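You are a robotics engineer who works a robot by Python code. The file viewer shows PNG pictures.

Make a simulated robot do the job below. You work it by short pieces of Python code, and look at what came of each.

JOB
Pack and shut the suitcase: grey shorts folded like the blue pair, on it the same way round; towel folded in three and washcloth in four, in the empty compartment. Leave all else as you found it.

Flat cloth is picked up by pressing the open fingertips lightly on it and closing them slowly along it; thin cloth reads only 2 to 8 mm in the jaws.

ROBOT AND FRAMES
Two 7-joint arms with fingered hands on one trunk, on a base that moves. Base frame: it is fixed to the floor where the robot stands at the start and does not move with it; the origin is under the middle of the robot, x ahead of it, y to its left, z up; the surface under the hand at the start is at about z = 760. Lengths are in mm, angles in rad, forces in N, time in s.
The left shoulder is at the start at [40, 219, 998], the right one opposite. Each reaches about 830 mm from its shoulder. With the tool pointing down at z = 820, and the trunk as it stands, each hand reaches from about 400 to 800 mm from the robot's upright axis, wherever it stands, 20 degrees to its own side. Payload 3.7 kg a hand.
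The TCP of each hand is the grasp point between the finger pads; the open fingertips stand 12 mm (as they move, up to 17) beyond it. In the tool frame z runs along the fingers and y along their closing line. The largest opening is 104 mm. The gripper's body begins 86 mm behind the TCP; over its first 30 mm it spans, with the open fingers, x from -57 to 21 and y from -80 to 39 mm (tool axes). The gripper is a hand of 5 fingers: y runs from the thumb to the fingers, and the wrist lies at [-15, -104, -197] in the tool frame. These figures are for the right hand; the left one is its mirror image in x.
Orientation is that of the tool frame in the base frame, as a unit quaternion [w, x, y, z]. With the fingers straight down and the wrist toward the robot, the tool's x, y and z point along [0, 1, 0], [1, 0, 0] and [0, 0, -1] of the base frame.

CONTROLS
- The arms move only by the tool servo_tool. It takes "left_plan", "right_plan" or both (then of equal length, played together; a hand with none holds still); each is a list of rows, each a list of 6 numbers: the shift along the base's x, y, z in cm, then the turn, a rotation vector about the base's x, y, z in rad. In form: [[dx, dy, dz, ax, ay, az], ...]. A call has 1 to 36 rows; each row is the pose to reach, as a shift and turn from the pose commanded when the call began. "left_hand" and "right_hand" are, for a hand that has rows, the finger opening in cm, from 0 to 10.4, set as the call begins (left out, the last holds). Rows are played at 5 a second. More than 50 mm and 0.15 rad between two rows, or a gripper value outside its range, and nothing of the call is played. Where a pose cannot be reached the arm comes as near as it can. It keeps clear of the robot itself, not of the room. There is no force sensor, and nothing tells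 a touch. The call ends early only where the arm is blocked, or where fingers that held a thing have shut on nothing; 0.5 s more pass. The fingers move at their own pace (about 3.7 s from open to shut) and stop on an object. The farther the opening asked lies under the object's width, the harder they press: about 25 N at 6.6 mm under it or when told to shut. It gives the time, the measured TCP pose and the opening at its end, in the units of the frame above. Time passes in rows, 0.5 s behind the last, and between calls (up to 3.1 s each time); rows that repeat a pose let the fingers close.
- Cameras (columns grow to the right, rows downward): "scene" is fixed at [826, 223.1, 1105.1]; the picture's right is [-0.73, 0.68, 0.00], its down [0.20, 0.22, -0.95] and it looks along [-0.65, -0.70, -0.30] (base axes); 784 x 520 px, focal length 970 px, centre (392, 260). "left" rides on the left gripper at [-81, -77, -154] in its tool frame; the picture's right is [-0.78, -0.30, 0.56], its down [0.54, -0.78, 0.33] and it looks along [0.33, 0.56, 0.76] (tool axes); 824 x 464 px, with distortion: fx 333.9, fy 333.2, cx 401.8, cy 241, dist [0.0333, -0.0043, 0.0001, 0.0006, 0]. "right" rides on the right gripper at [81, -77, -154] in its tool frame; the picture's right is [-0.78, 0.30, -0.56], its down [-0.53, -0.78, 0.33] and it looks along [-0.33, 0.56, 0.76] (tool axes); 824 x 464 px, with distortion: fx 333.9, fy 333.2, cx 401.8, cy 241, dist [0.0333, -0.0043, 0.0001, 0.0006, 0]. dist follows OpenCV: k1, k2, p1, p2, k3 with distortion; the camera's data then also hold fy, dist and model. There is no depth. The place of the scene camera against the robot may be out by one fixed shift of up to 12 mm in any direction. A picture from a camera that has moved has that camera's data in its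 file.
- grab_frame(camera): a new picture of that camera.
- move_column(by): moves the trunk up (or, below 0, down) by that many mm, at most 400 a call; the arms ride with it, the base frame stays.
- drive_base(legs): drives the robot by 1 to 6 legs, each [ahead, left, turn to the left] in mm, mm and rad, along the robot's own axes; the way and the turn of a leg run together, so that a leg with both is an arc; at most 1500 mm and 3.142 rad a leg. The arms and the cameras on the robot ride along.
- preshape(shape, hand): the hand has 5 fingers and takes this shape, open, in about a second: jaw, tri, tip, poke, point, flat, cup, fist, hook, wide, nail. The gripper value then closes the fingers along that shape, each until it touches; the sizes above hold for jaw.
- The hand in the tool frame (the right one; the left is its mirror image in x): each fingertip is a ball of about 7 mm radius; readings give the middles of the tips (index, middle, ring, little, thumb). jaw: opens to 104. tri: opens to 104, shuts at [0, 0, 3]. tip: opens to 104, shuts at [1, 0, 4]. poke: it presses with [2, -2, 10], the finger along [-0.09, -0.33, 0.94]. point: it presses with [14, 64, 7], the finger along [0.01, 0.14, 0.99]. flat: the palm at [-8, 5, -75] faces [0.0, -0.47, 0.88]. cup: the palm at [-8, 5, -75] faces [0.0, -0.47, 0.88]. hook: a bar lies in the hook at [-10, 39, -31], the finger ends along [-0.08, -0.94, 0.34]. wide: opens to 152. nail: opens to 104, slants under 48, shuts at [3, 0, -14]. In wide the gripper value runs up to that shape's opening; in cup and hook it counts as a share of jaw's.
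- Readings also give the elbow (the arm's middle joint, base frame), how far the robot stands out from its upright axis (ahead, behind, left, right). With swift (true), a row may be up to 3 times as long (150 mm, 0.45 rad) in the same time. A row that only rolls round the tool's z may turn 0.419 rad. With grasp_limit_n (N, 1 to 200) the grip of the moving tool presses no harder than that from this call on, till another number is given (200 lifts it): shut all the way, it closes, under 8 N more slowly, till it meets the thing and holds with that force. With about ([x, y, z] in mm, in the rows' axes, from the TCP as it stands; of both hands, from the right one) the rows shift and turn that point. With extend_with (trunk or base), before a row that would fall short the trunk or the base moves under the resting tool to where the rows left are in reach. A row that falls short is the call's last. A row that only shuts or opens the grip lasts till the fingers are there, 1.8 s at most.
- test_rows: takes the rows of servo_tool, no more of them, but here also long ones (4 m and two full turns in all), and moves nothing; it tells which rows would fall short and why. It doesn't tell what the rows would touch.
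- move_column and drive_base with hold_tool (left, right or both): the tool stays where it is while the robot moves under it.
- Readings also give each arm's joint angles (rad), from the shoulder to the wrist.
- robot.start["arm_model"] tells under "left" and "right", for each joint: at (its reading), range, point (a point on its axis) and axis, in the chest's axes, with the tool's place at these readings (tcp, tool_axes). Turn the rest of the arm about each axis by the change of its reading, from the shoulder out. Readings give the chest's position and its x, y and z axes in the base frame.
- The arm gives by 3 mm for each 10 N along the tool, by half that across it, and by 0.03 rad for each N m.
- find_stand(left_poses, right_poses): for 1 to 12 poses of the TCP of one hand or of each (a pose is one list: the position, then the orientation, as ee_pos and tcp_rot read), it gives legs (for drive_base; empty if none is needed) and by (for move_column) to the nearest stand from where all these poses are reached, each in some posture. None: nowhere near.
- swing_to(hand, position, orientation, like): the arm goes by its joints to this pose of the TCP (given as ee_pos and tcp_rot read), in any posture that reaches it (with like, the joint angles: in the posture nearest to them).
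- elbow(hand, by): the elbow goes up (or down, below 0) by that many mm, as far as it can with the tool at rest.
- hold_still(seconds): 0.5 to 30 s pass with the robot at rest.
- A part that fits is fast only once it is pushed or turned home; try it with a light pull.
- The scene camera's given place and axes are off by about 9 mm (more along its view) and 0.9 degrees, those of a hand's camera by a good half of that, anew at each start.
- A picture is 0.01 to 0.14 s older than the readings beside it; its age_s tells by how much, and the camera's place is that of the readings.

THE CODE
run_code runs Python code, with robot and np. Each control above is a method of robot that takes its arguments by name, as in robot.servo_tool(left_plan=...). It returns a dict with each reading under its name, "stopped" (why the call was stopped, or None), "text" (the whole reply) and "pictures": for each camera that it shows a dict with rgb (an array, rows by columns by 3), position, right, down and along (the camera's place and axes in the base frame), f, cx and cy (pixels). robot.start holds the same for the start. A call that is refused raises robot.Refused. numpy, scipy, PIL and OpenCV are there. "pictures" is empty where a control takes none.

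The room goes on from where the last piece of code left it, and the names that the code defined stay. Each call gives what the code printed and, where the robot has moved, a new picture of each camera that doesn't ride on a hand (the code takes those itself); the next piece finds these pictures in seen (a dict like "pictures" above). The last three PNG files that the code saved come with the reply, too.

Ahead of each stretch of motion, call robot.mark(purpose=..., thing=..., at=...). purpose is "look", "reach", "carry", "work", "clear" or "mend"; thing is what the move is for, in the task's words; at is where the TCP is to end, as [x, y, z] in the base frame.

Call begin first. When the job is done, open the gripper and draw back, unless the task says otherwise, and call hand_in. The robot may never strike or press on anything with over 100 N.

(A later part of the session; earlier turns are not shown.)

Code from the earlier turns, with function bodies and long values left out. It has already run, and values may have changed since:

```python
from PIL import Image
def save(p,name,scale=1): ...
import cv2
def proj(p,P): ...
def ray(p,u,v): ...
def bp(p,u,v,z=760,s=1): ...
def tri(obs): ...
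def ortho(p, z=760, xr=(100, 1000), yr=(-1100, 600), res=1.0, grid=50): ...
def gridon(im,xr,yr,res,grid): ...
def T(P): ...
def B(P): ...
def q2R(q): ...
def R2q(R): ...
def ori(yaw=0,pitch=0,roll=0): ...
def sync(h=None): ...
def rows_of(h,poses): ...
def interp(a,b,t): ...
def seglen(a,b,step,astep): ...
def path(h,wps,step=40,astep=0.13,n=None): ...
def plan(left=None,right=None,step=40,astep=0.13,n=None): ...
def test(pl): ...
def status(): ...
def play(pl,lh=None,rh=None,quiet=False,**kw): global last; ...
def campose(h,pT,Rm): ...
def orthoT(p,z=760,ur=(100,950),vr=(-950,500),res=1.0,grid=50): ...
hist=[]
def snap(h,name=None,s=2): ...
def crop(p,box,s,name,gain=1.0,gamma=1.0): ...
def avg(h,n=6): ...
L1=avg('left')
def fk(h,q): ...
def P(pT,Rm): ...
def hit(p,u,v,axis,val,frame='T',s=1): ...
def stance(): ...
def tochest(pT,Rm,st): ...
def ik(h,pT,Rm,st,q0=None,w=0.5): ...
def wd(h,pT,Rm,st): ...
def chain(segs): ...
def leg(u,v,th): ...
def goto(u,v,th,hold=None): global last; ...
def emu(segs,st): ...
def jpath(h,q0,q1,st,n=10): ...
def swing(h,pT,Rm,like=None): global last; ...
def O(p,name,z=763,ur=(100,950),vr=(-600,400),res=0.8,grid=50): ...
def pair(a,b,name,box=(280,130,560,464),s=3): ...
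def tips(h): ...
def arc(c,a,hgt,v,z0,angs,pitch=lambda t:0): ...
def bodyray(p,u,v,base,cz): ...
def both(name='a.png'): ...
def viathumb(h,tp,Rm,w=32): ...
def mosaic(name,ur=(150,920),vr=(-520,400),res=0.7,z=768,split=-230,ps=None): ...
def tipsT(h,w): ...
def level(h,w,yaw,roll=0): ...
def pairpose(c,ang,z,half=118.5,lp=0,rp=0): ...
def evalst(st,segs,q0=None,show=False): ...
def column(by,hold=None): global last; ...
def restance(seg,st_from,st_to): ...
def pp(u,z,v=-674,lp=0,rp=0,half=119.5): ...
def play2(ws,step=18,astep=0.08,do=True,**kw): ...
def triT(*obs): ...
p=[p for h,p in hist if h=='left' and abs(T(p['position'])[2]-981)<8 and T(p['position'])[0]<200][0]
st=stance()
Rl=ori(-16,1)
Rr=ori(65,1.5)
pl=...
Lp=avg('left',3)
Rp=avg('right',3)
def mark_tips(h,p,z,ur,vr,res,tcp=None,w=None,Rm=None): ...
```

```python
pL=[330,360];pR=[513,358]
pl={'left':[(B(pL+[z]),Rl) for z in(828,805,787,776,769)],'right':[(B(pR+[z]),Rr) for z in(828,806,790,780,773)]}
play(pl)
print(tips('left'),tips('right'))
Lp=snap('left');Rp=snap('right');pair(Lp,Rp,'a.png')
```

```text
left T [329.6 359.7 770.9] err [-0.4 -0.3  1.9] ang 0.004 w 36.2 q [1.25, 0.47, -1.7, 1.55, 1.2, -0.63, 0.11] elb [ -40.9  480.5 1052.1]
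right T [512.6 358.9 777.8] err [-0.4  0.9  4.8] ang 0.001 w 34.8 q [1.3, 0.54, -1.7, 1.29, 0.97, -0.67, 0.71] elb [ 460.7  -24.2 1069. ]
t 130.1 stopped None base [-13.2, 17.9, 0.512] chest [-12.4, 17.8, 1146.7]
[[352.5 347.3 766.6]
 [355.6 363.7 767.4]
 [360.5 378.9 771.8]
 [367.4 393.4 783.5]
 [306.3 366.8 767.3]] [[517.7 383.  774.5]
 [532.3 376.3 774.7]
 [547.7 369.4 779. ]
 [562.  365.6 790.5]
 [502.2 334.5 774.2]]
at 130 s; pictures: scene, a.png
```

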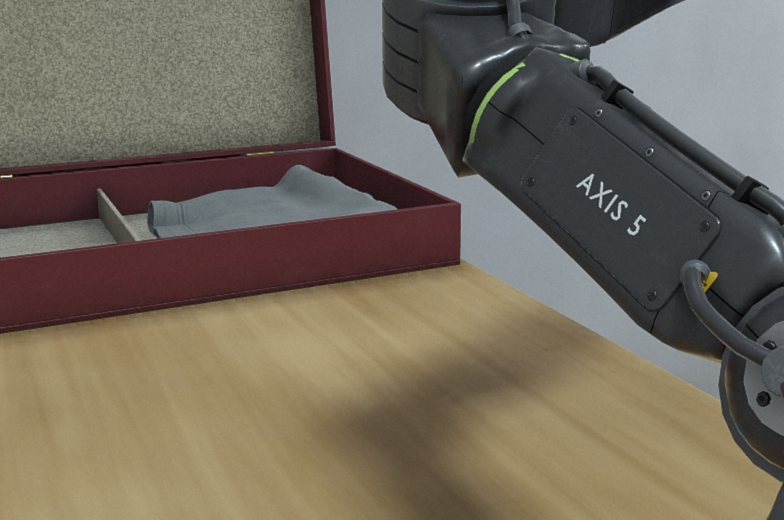

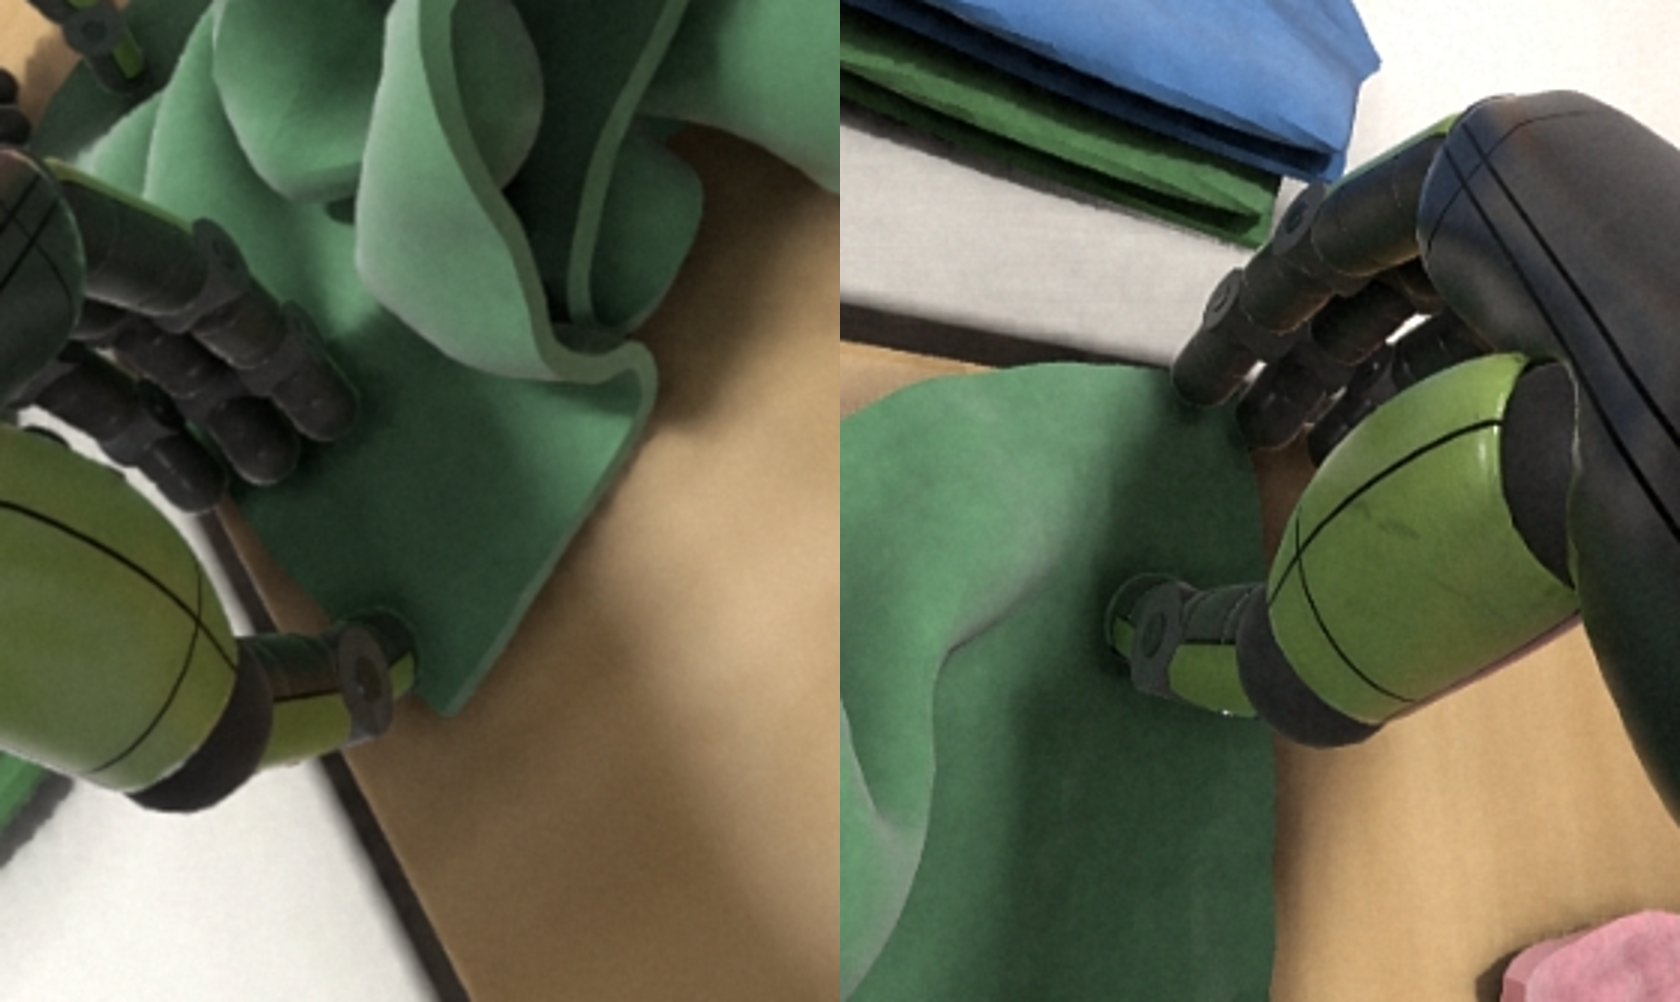

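```python
robot.mark(purpose='work',thing='towel: lift by two corners and spread it',at=B([560,100,1300]).tolist())
pl={'left':[(B(pL+[767.5]),Rl)]*8,'right':[(B(pR+[773.5]),Rr)]*8}
play(pl,lh=0,rh=0,quiet=True)
pl=plan(left=[([330,360,800],Rl),([315,330,900],Rl)],right=[([513,358,805],Rr),([535,328,903],Rr)],step=22)
play(pl)
print(tips('left'),tips('right'))
Lp=snap('left');Rp=snap('right');both()
```

```text
left T [314.9 329.3 900. ] err [-0.1 -0.7  0. ] ang 0.005 w 0.0 q [1.47, 0.54, -1.61, 1.84, 1.27, -0.86, 0.31] elb [ -52.2  497.9 1116.8]
right T [535.6 327.2 902.6] err [ 0.6 -0.8 -0.4] ang 0.003 w 0.0 q [1.52, 0.72, -1.65, 1.5, 1.19, -0.86, 0.59] elb [ 481.2  -70.3 1132.9]
t 134.1 stopped None base [-13.2, 17.9, 0.512] chest [-10.4, 18.0, 1145.6]
[[318.5 321.2 894.6]
 [322.5 339.9 896.1]
 [323.2 356.  900.6]
 [328.1 369.4 913.2]
 [305.3 332.7 895.3]] [[532.3 333.3 899. ]
 [548.6 324.1 899. ]
 [561.  315.  902.3]
 [574.3 311.3 914.7]
 [533.9 319.4 898.9]]
at 134 s; pictures: scene, a.png
```

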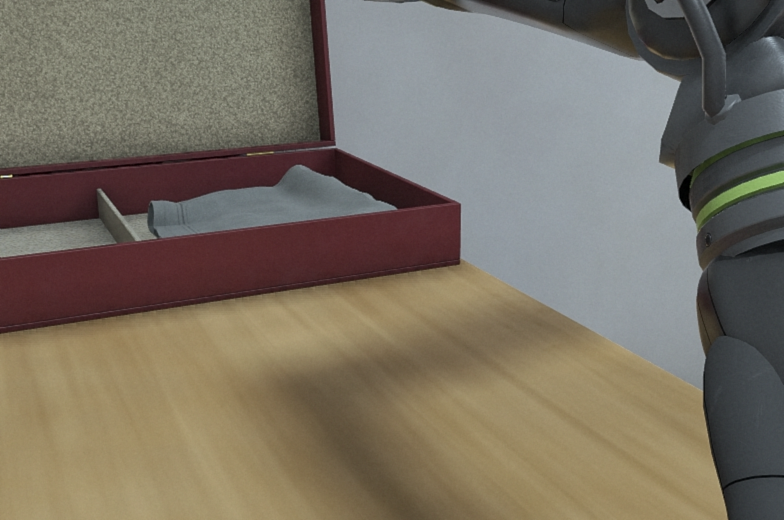

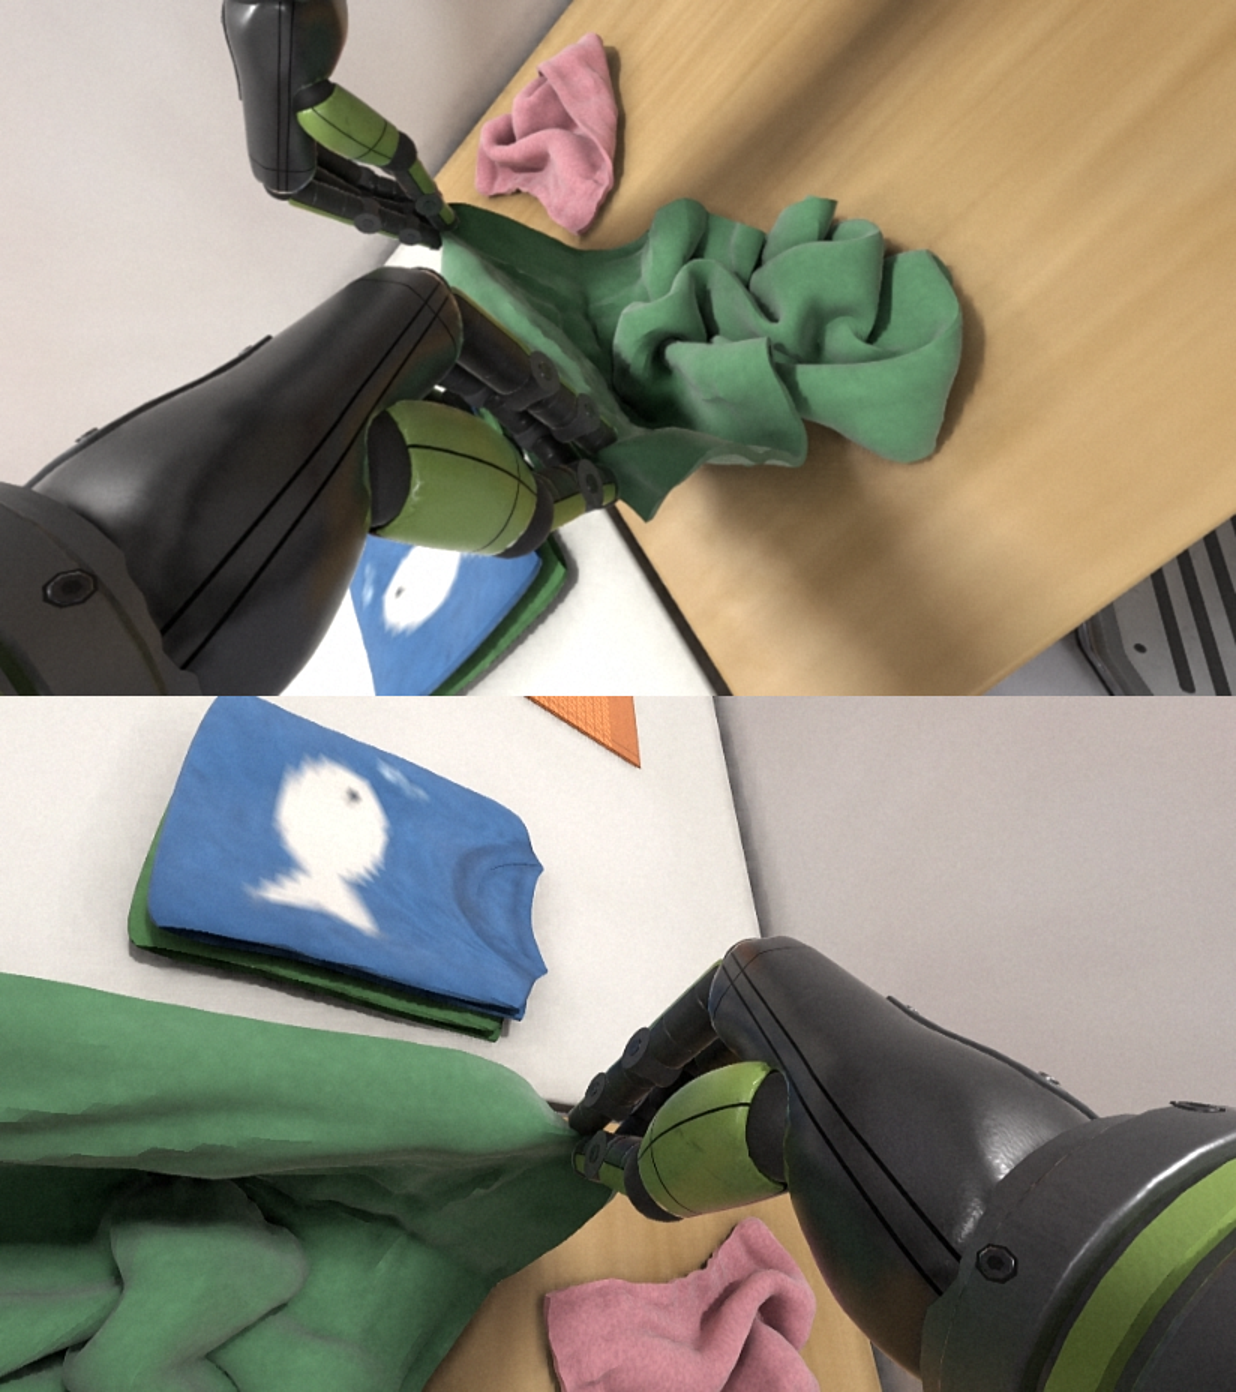

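```python
ws=[dict(left=([325,250,1100],Rl),right=([546,250,1104],Rr)),dict(left=([338,95,1310],Rl),right=([560,95,1314],Rr))]
play2(ws,step=32)
Lp=snap('left');Rp=snap('right');both()
```

```text
every row is in reach
left fingertips at the last pose, as now bent (base frame): [[352.0, -12.0, 1305.0], [362.0, 4.0, 1306.0], [367.0, 21.0, 1310.0], [376.0, 32.0, 1323.0], [343.0, 3.0, 1306.0]]
right fingertips at the last pose, as now bent (base frame): [[563.0, -58.0, 1310.0], [576.0, -71.0, 1310.0], [586.0, -83.0, 1314.0], [597.0, -91.0, 1326.0], [560.0, -71.0, 1310.0]]
left T [ 338.4   92.7 1310.1] err [ 0.4 -2.3  0.1] ang 0.003 w 0.0 q [2.39, -0.09, -1.28, 1.19, 2.02, -1.38, 0.46] elb [  36.7  313.3 1379.1]
right T [ 560.6   93.3 1313.8] err [ 0.6 -1.7 -0.2] ang 0.004 w 0.0 q [2.28, 0.94, -1.35, 1.24, 1.73, -1.77, 0.07] elb [ 445.9 -178.5 1282. ]
t 138.0 stopped None base [-13.2, 17.9, 0.512] chest [-11.5, 14.8, 1145.9]
at 138 s; pictures: scene, a.png
```

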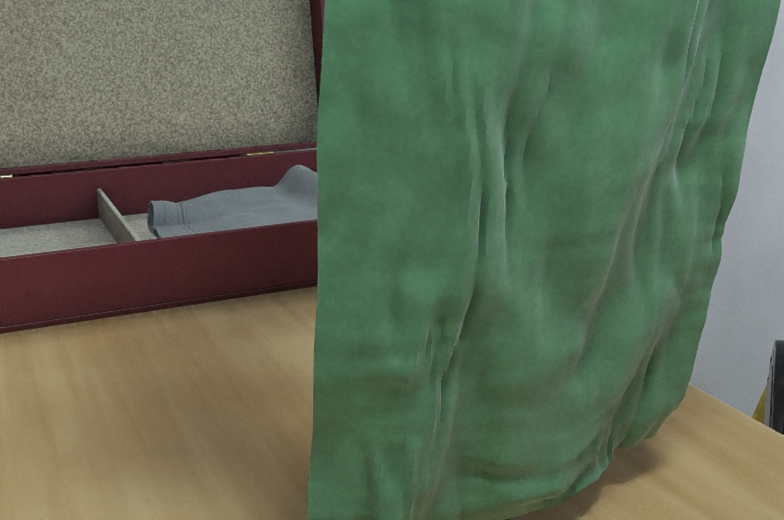

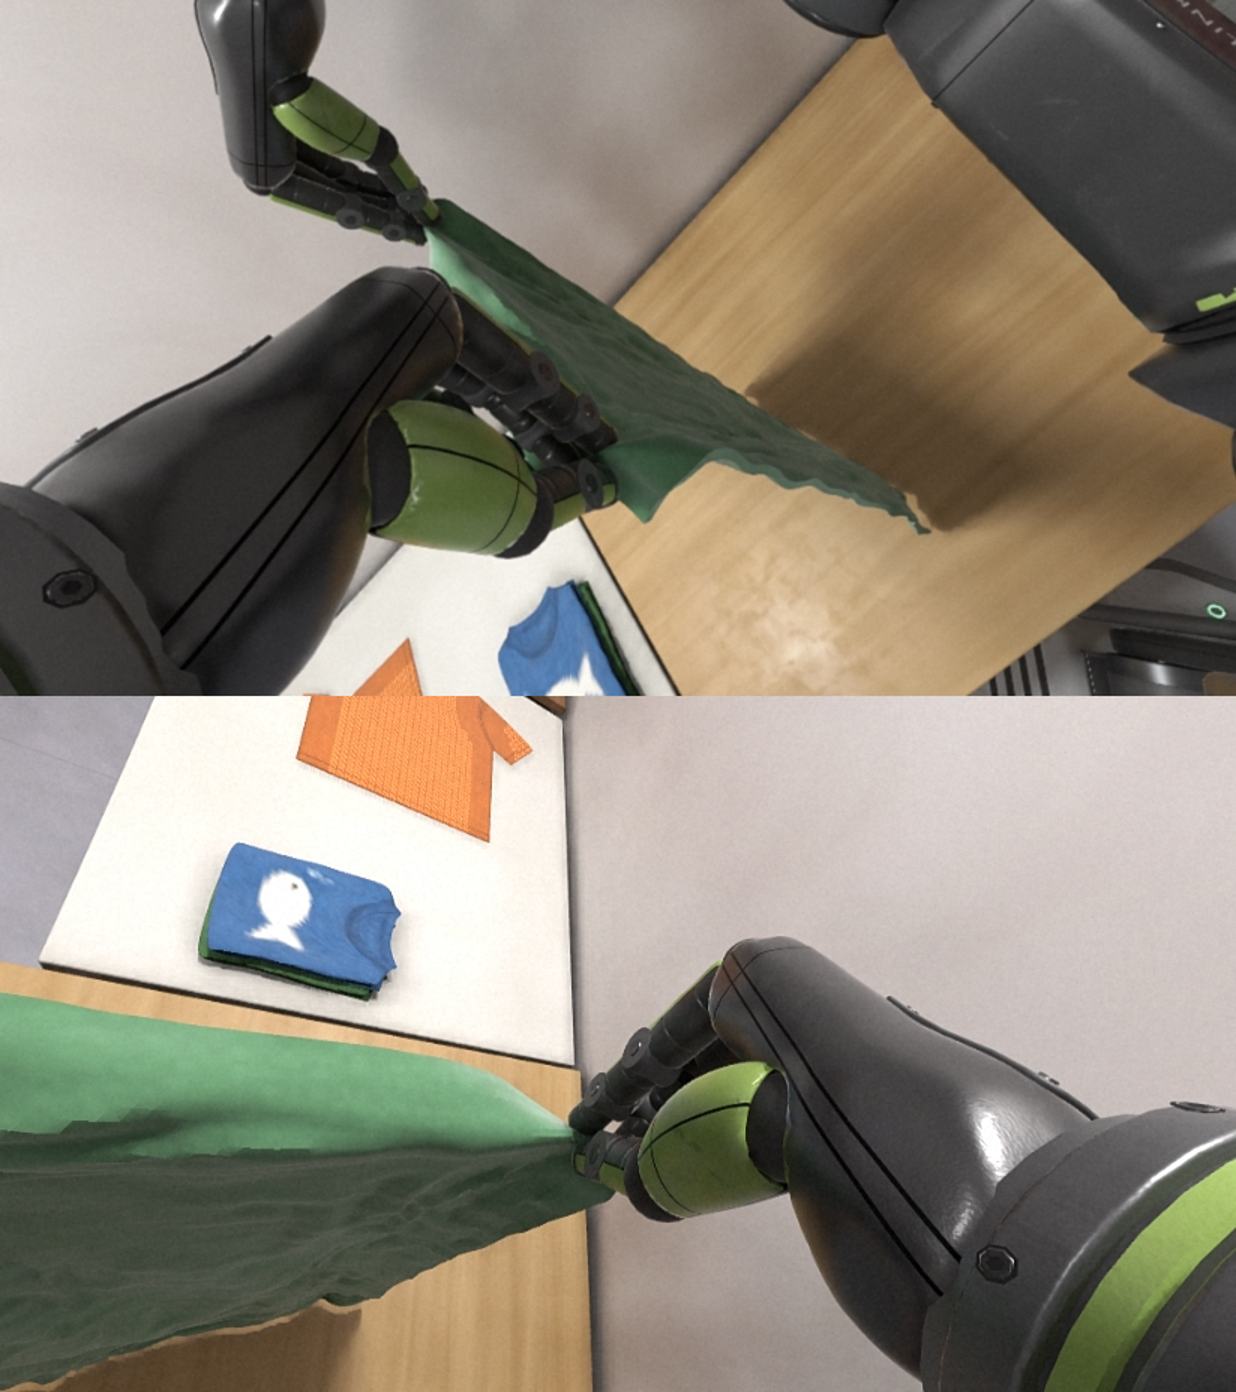

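```python
S4=avg('scene',3);Lp=avg('left',3);Rp=avg('right',3)
print('near bottom',triT((Lp,930/1.5,533/1.5),(S4,655,437)))
print('far bottom',triT((Lp,752/1.5,403/1.5),(Rp,328/1.5,606/1.5)))
print('far edge by scene on plane v=95',hit(S4,322,5,1,95),hit(S4,309,515,1,95),'near edge',hit(S4,780,5,1,95),hit(S4,690,390,1,95))
crop(Lp,(380,230,680,400),4,'a.png',gain=1.5);crop(Rp,(0,260,420,464),3,'b.png',gain=1.5)
```

```text
near bottom (array([314.3,  19.9, 805. ]), [array([-0.7, -7.9]), array([18.8,  4.1])])
far bottom (array([548.5,  50.2, 805.8]), [array([ 1.9, -2.5]), array([-0.1, -4.4])])
far edge by scene on plane v=95 [ 586.    95.  1087.7] [597.2  95.  872. ] near edge [ 346.8   95.  1082.8] [380.2  95.  886.4]
at 142 s; pictures: a.png, b.png
```

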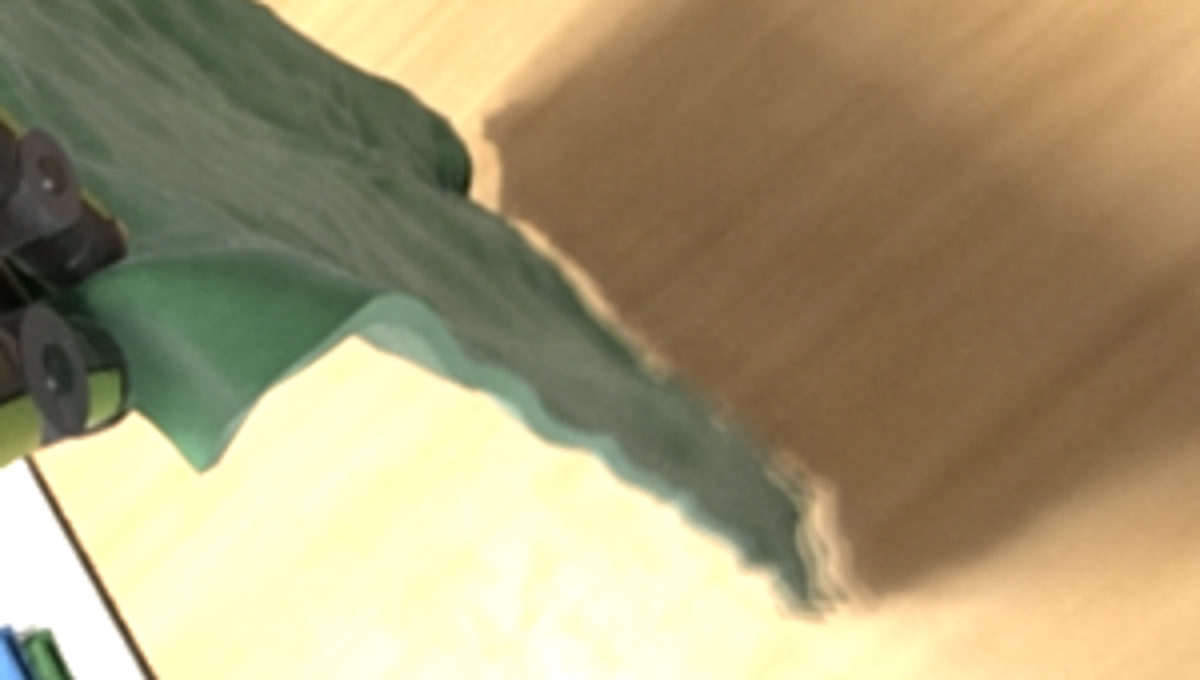

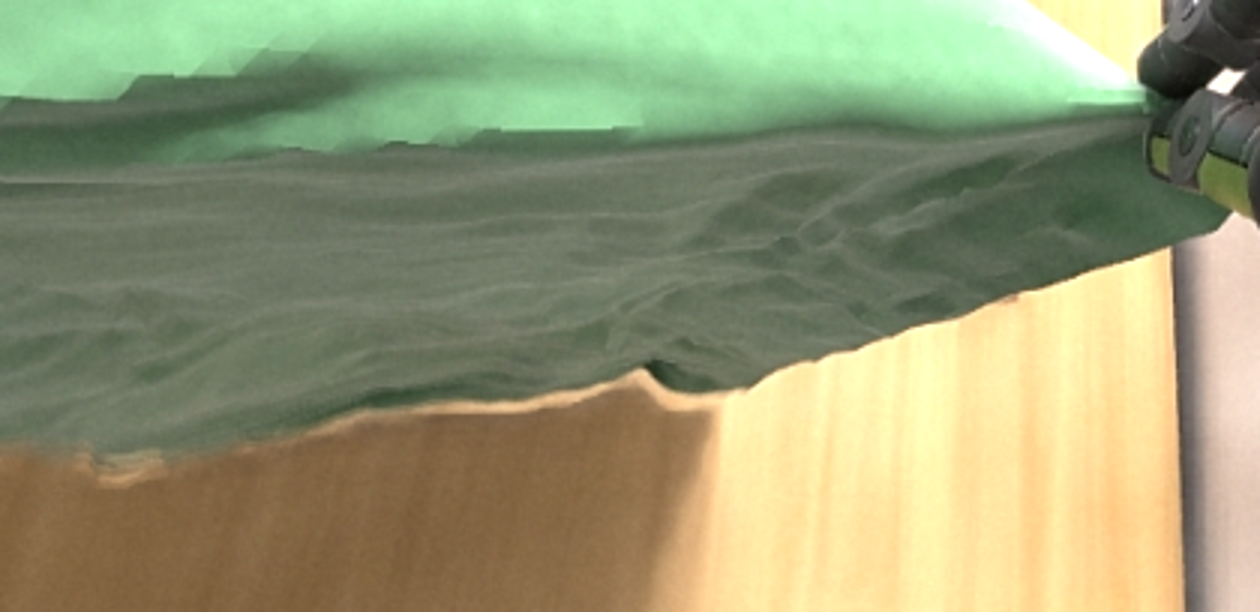

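```python
robot.mark(purpose='carry',thing='towel: lay it out flat',at=B([545,60,930]).tolist())
goto(-30,-395,45)
S4=snap('scene');Lp=snap('left');Rp=snap('right');both()
def lr(v,z,uL=326,uR=548): return dict(left=([uL,v,z],Rl),right=([uR,v,z+4],Rr))
ws=[lr(-270,1275),lr(-200,1225),lr(-40,1060),lr(70,940)]
play2(ws,do=False);evalst(stance(),ws+[lr(-100,790)],show=True)
```

```text
stance [ -30.  -395.7   45.4 1146. ] hands moved {'left': array([  -8.5, -413.1,   -0.3]), 'right': array([  -8.4, -413.9,   -0.4])} None
left T [ 329.5 -318.1 1309.7] err [0. 0. 0.] ang 0.000 w 0.0 q [2.39, -0.09, -1.28, 1.19, 2.02, -1.38, 0.46] elb [  28.1  -97.  1379.1]
right T [ 551.6 -318.9 1313.6] err [0. 0. 0.] ang 0.000 w 0.0 q [2.29, 0.94, -1.35, 1.24, 1.73, -1.77, 0.07] elb [ 435.4 -589.3 1281.8]
t 144.9 stopped None base [-138.6, -371.9, 0.512] chest [-134.0, -376.2, 1146.0]
every row is in reach
left fingertips at the last pose, as now bent (base frame): [[333.0, -30.0, 935.0], [343.0, -14.0, 936.0], [347.0, 2.0, 940.0], [357.0, 14.0, 953.0], [323.0, -16.0, 936.0]]
right fingertips at the last pose, as now bent (base frame): [[543.0, -76.0, 940.0], [557.0, -89.0, 940.0], [566.0, -101.0, 944.0], [578.0, -109.0, 956.0], [541.0, -90.0, 941.0]]
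left [2.29, 0.01, -1.33, 1.33, 1.97, -1.32, 0.45] e 0.0 elb [  15.7  -54.7 1358.8] wd 504
left [2.16, 0.18, -1.39, 1.48, 1.91, -1.25, 0.38] e 0.0 elb [  -3.3   -0.8 1324.1] wd 477
left [1.81, 0.48, -1.56, 1.59, 1.75, -1.03, 0.06] e 0.0 elb [ -54.4   79.2 1215.1] wd 456
left [1.55, 0.54, -1.57, 1.32, 1.78, -0.93, -0.37] e 0.0 elb [ -66.1   91.1 1140. ] wd 507
left [1.19, 0.4, -1.6, 1.63, 1.04, -0.78, 0.28] e 0.0 elb [ -39.    59.3 1034.3] wd 447
right [2.19, 0.93, -1.38, 1.3, 1.71, -1.66, 0.12] e 0.0 elb [ 440.4 -573.3 1269.8] wd 510
right [2.07, 0.85, -1.42, 1.33, 1.66, -1.5, 0.2] e 0.0 elb [ 449.4 -538.9 1257.9] wd 505
right [1.76, 0.54, -1.53, 1.15, 1.47, -1.12, 0.31] e 0.0 elb [ 451.  -426.1 1200.5] wd 534
right [1.54, 0.06, -1.5, 0.41, 1.5, -0.9, 0.01] e 0.0 elb [ 374.6 -293.3 1139.8] wd 606
right [1.24, 0.71, -1.55, 1.32, 1.08, -0.69, 0.46] e 0.0 elb [ 457.  -482.9 1065.4] wd 506
at 146 s; pictures: scene, a.png
```

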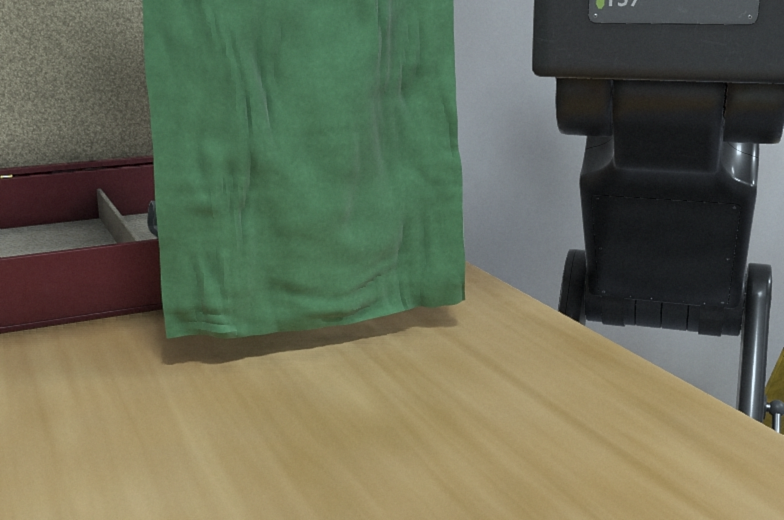

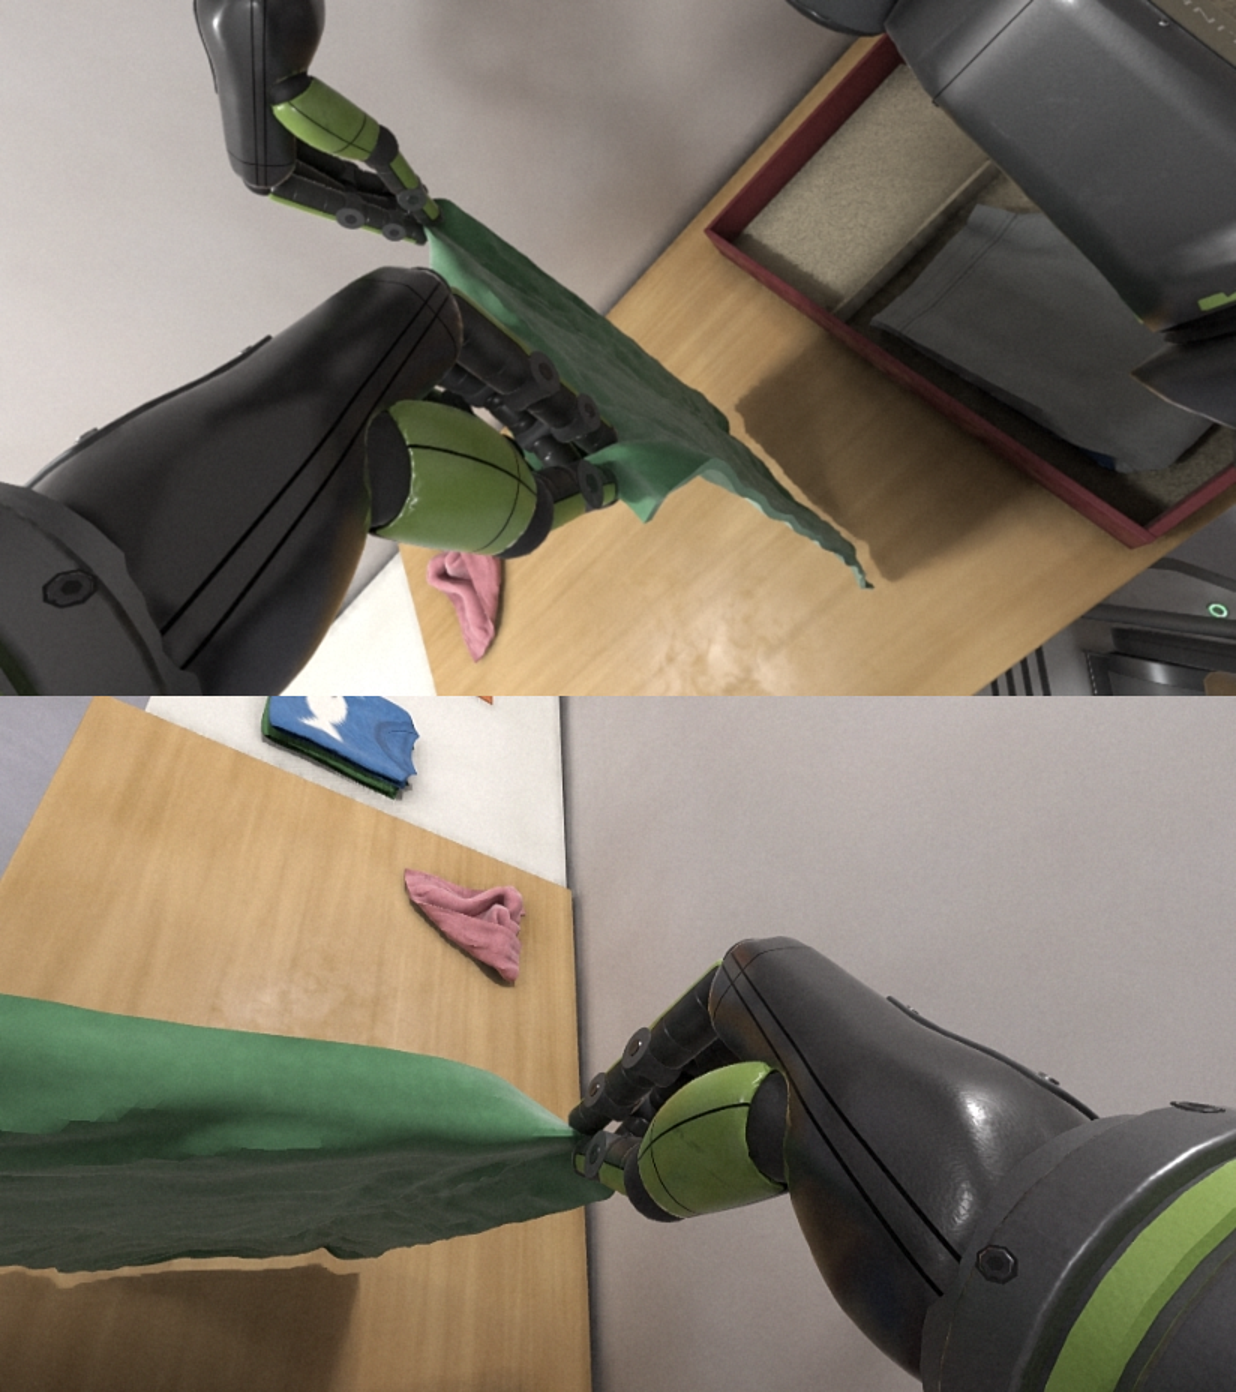

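```python
ws=[lr(-275,1283),lr(-205,1235),lr(-50,1065),lr(55,945)]
play2(ws,step=26)
Lp=snap('left');Rp=snap('right');both()
S4=snap('scene');O(S4,'b.png',ur=(200,700),vr=(-520,100),res=0.6,z=763)
```

```text
every row is in reach
left fingertips at the last pose, as now bent (base frame): [[329.0, -44.0, 940.0], [339.0, -28.0, 941.0], [343.0, -12.0, 945.0], [353.0, 0.0, 958.0], [319.0, -30.0, 941.0]]
right fingertips at the last pose, as now bent (base frame): [[539.0, -90.0, 945.0], [553.0, -104.0, 945.0], [562.0, -116.0, 949.0], [574.0, -124.0, 961.0], [537.0, -104.0, 946.0]]
left T [324.4  57.9 944.7] err [-1.6  2.9 -0.3] ang 0.002 w 0.0 q [1.59, 0.58, -1.61, 1.42, 1.77, -0.9, -0.3] elb [ -71.3   92.9 1150. ]
right T [547.6  57.4 948.6] err [-0.4  2.4 -0.4] ang 0.005 w 0.0 q [1.55, 0.17, -1.52, 0.65, 1.42, -0.92, 0.16] elb [ 403.9 -324.6 1142. ]
t 154.8 stopped None base [-138.7, -371.9, 0.512] chest [-133.2, -371.0, 1145.7]
at 155 s; pictures: scene, a.png, b.png
```

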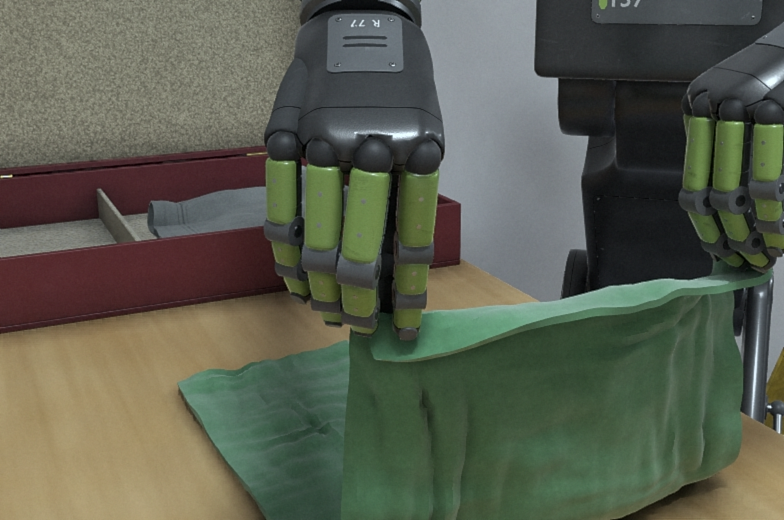

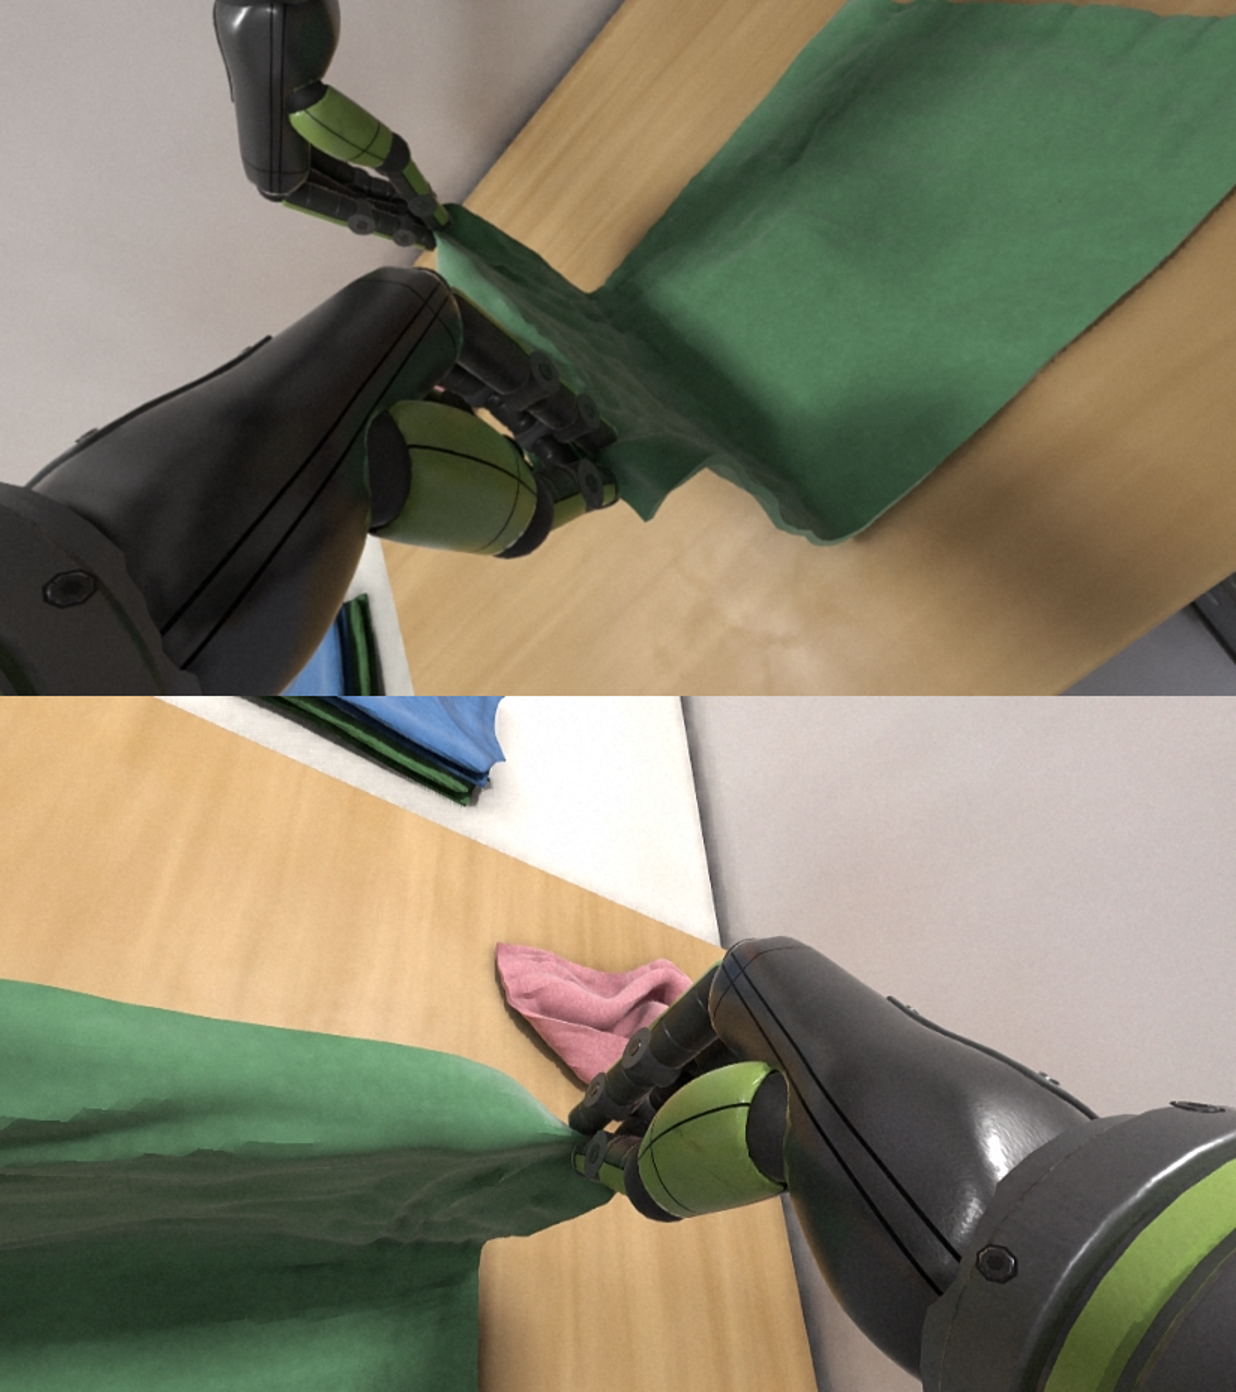

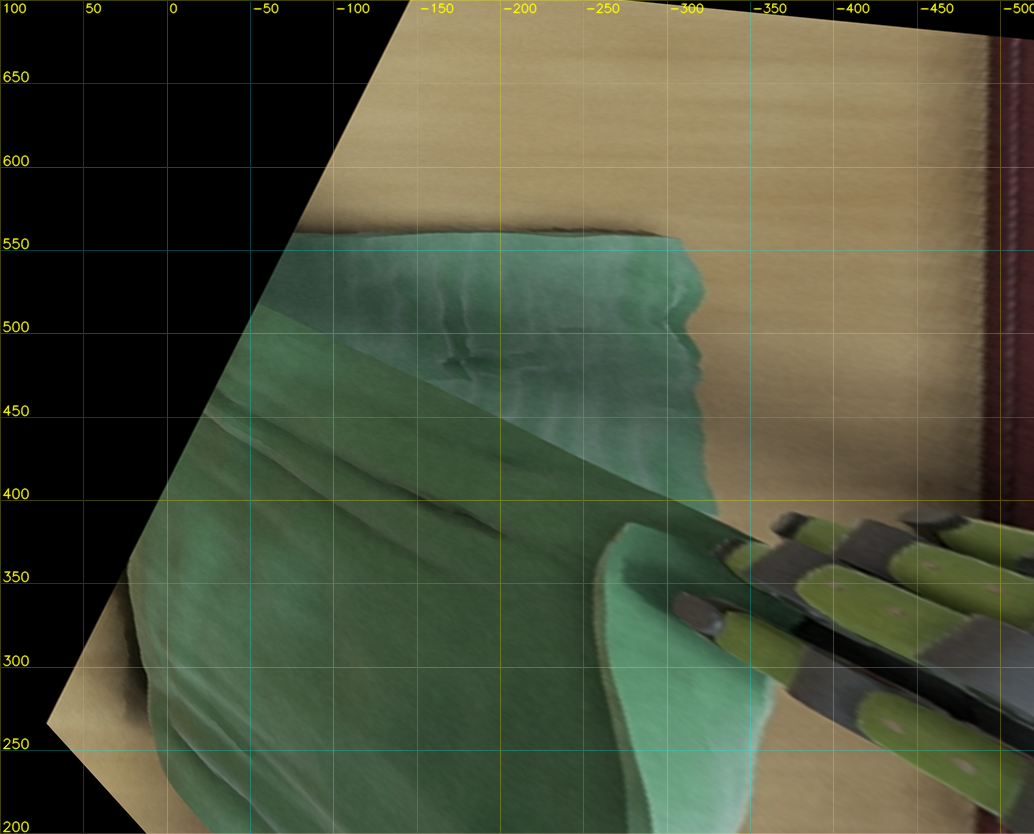

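```python
Lp=avg('left',3);O(Lp,'a.png',ur=(200,700),vr=(-400,150),res=0.5,z=764)
S4=avg('scene',2)
print('flap edge R',hit(S4,378,360,0,545),'flap edge mid',hit(S4,560,315,0,440))
```

```text
flap edge R [545.   57.  920.8] flap edge mid [440.   58.4 926.5]
at 155 s; pictures: a.png
```

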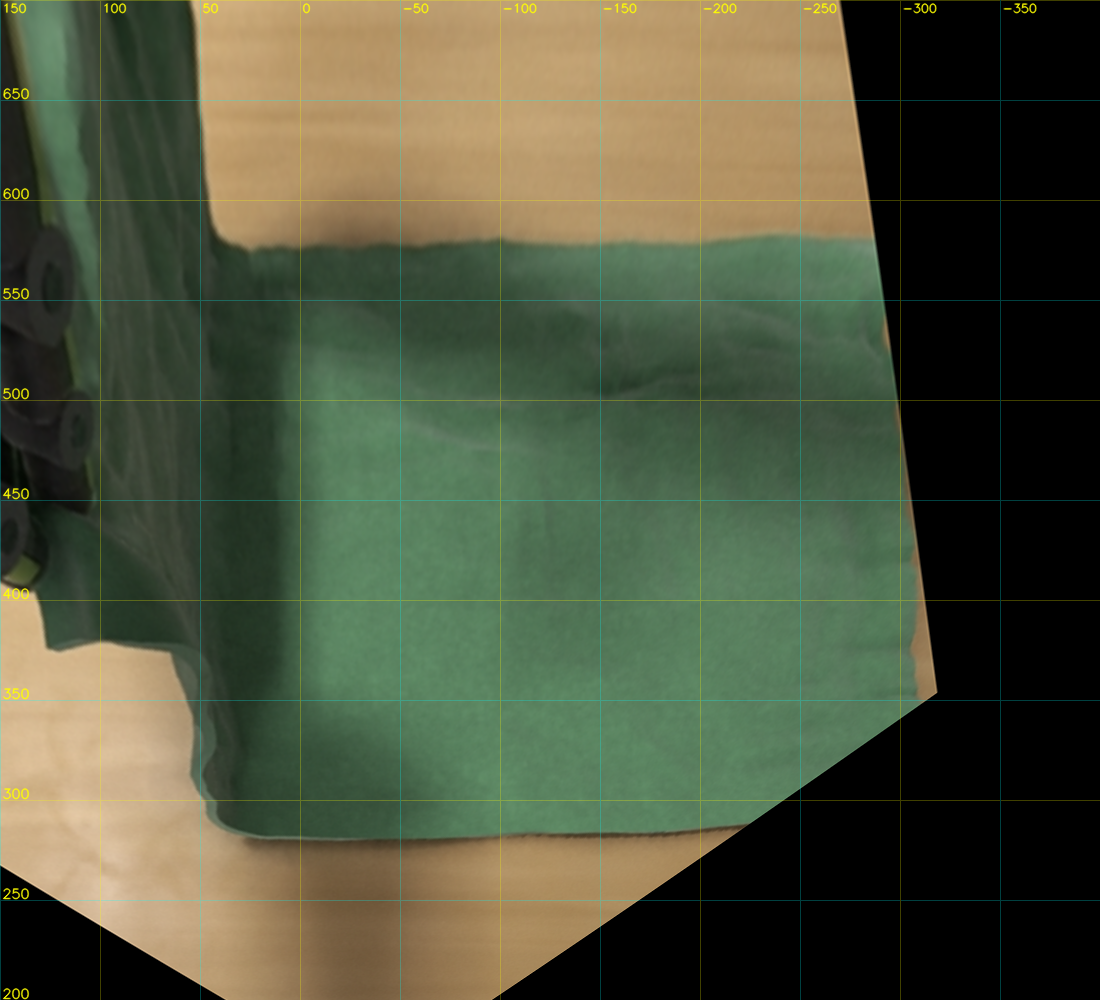

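```python
robot.mark(purpose='work',thing='towel: fold the first third over',at=B([548,-68,790]).tolist())
def lr2(vl,vr,z,uL=326,uR=548): return dict(left=([uL,vl,z],Rl),right=([uR,vr,z+4],Rr))
ws=[lr2(40,42,915),lr2(-15,-8,860),lr2(-62,-50,812),lr2(-82,-67,787)]
play2(ws,step=18)
Lp=snap('left');Rp=snap('right');both()
O(Lp,'b.png',ur=(200,700),vr=(-400,150),res=0.5,z=766)
```

```text
every row is in reach
left fingertips at the last pose, as now bent (base frame): [[291.0, -176.0, 782.0], [301.0, -160.0, 783.0], [305.0, -144.0, 787.0], [315.0, -132.0, 800.0], [281.0, -162.0, 783.0]]
right fingertips at the last pose, as now bent (base frame): [[505.0, -208.0, 787.0], [519.0, -221.0, 787.0], [528.0, -233.0, 791.0], [540.0, -241.0, 803.0], [503.0, -221.0, 788.0]]
left T [324.8 -80.2 786.9] err [-1.2  1.8 -0.1] ang 0.006 w 0.0 q [1.36, 0.43, -1.82, 1.63, 1.13, -0.61, 0.33] elb [ -32.1   71.9 1080.1]
right T [546.6 -65.1 790.7] err [-1.4  1.9 -0.3] ang 0.006 w 0.0 q [1.33, 0.58, -1.7, 1.21, 1.14, -0.64, 0.51] elb [ 456.4 -444.9 1079. ]
t 158.9 stopped None base [-138.7, -371.9, 0.512] chest [-133.2, -372.4, 1146.5]
at 159 s; pictures: scene, a.png, b.png
```

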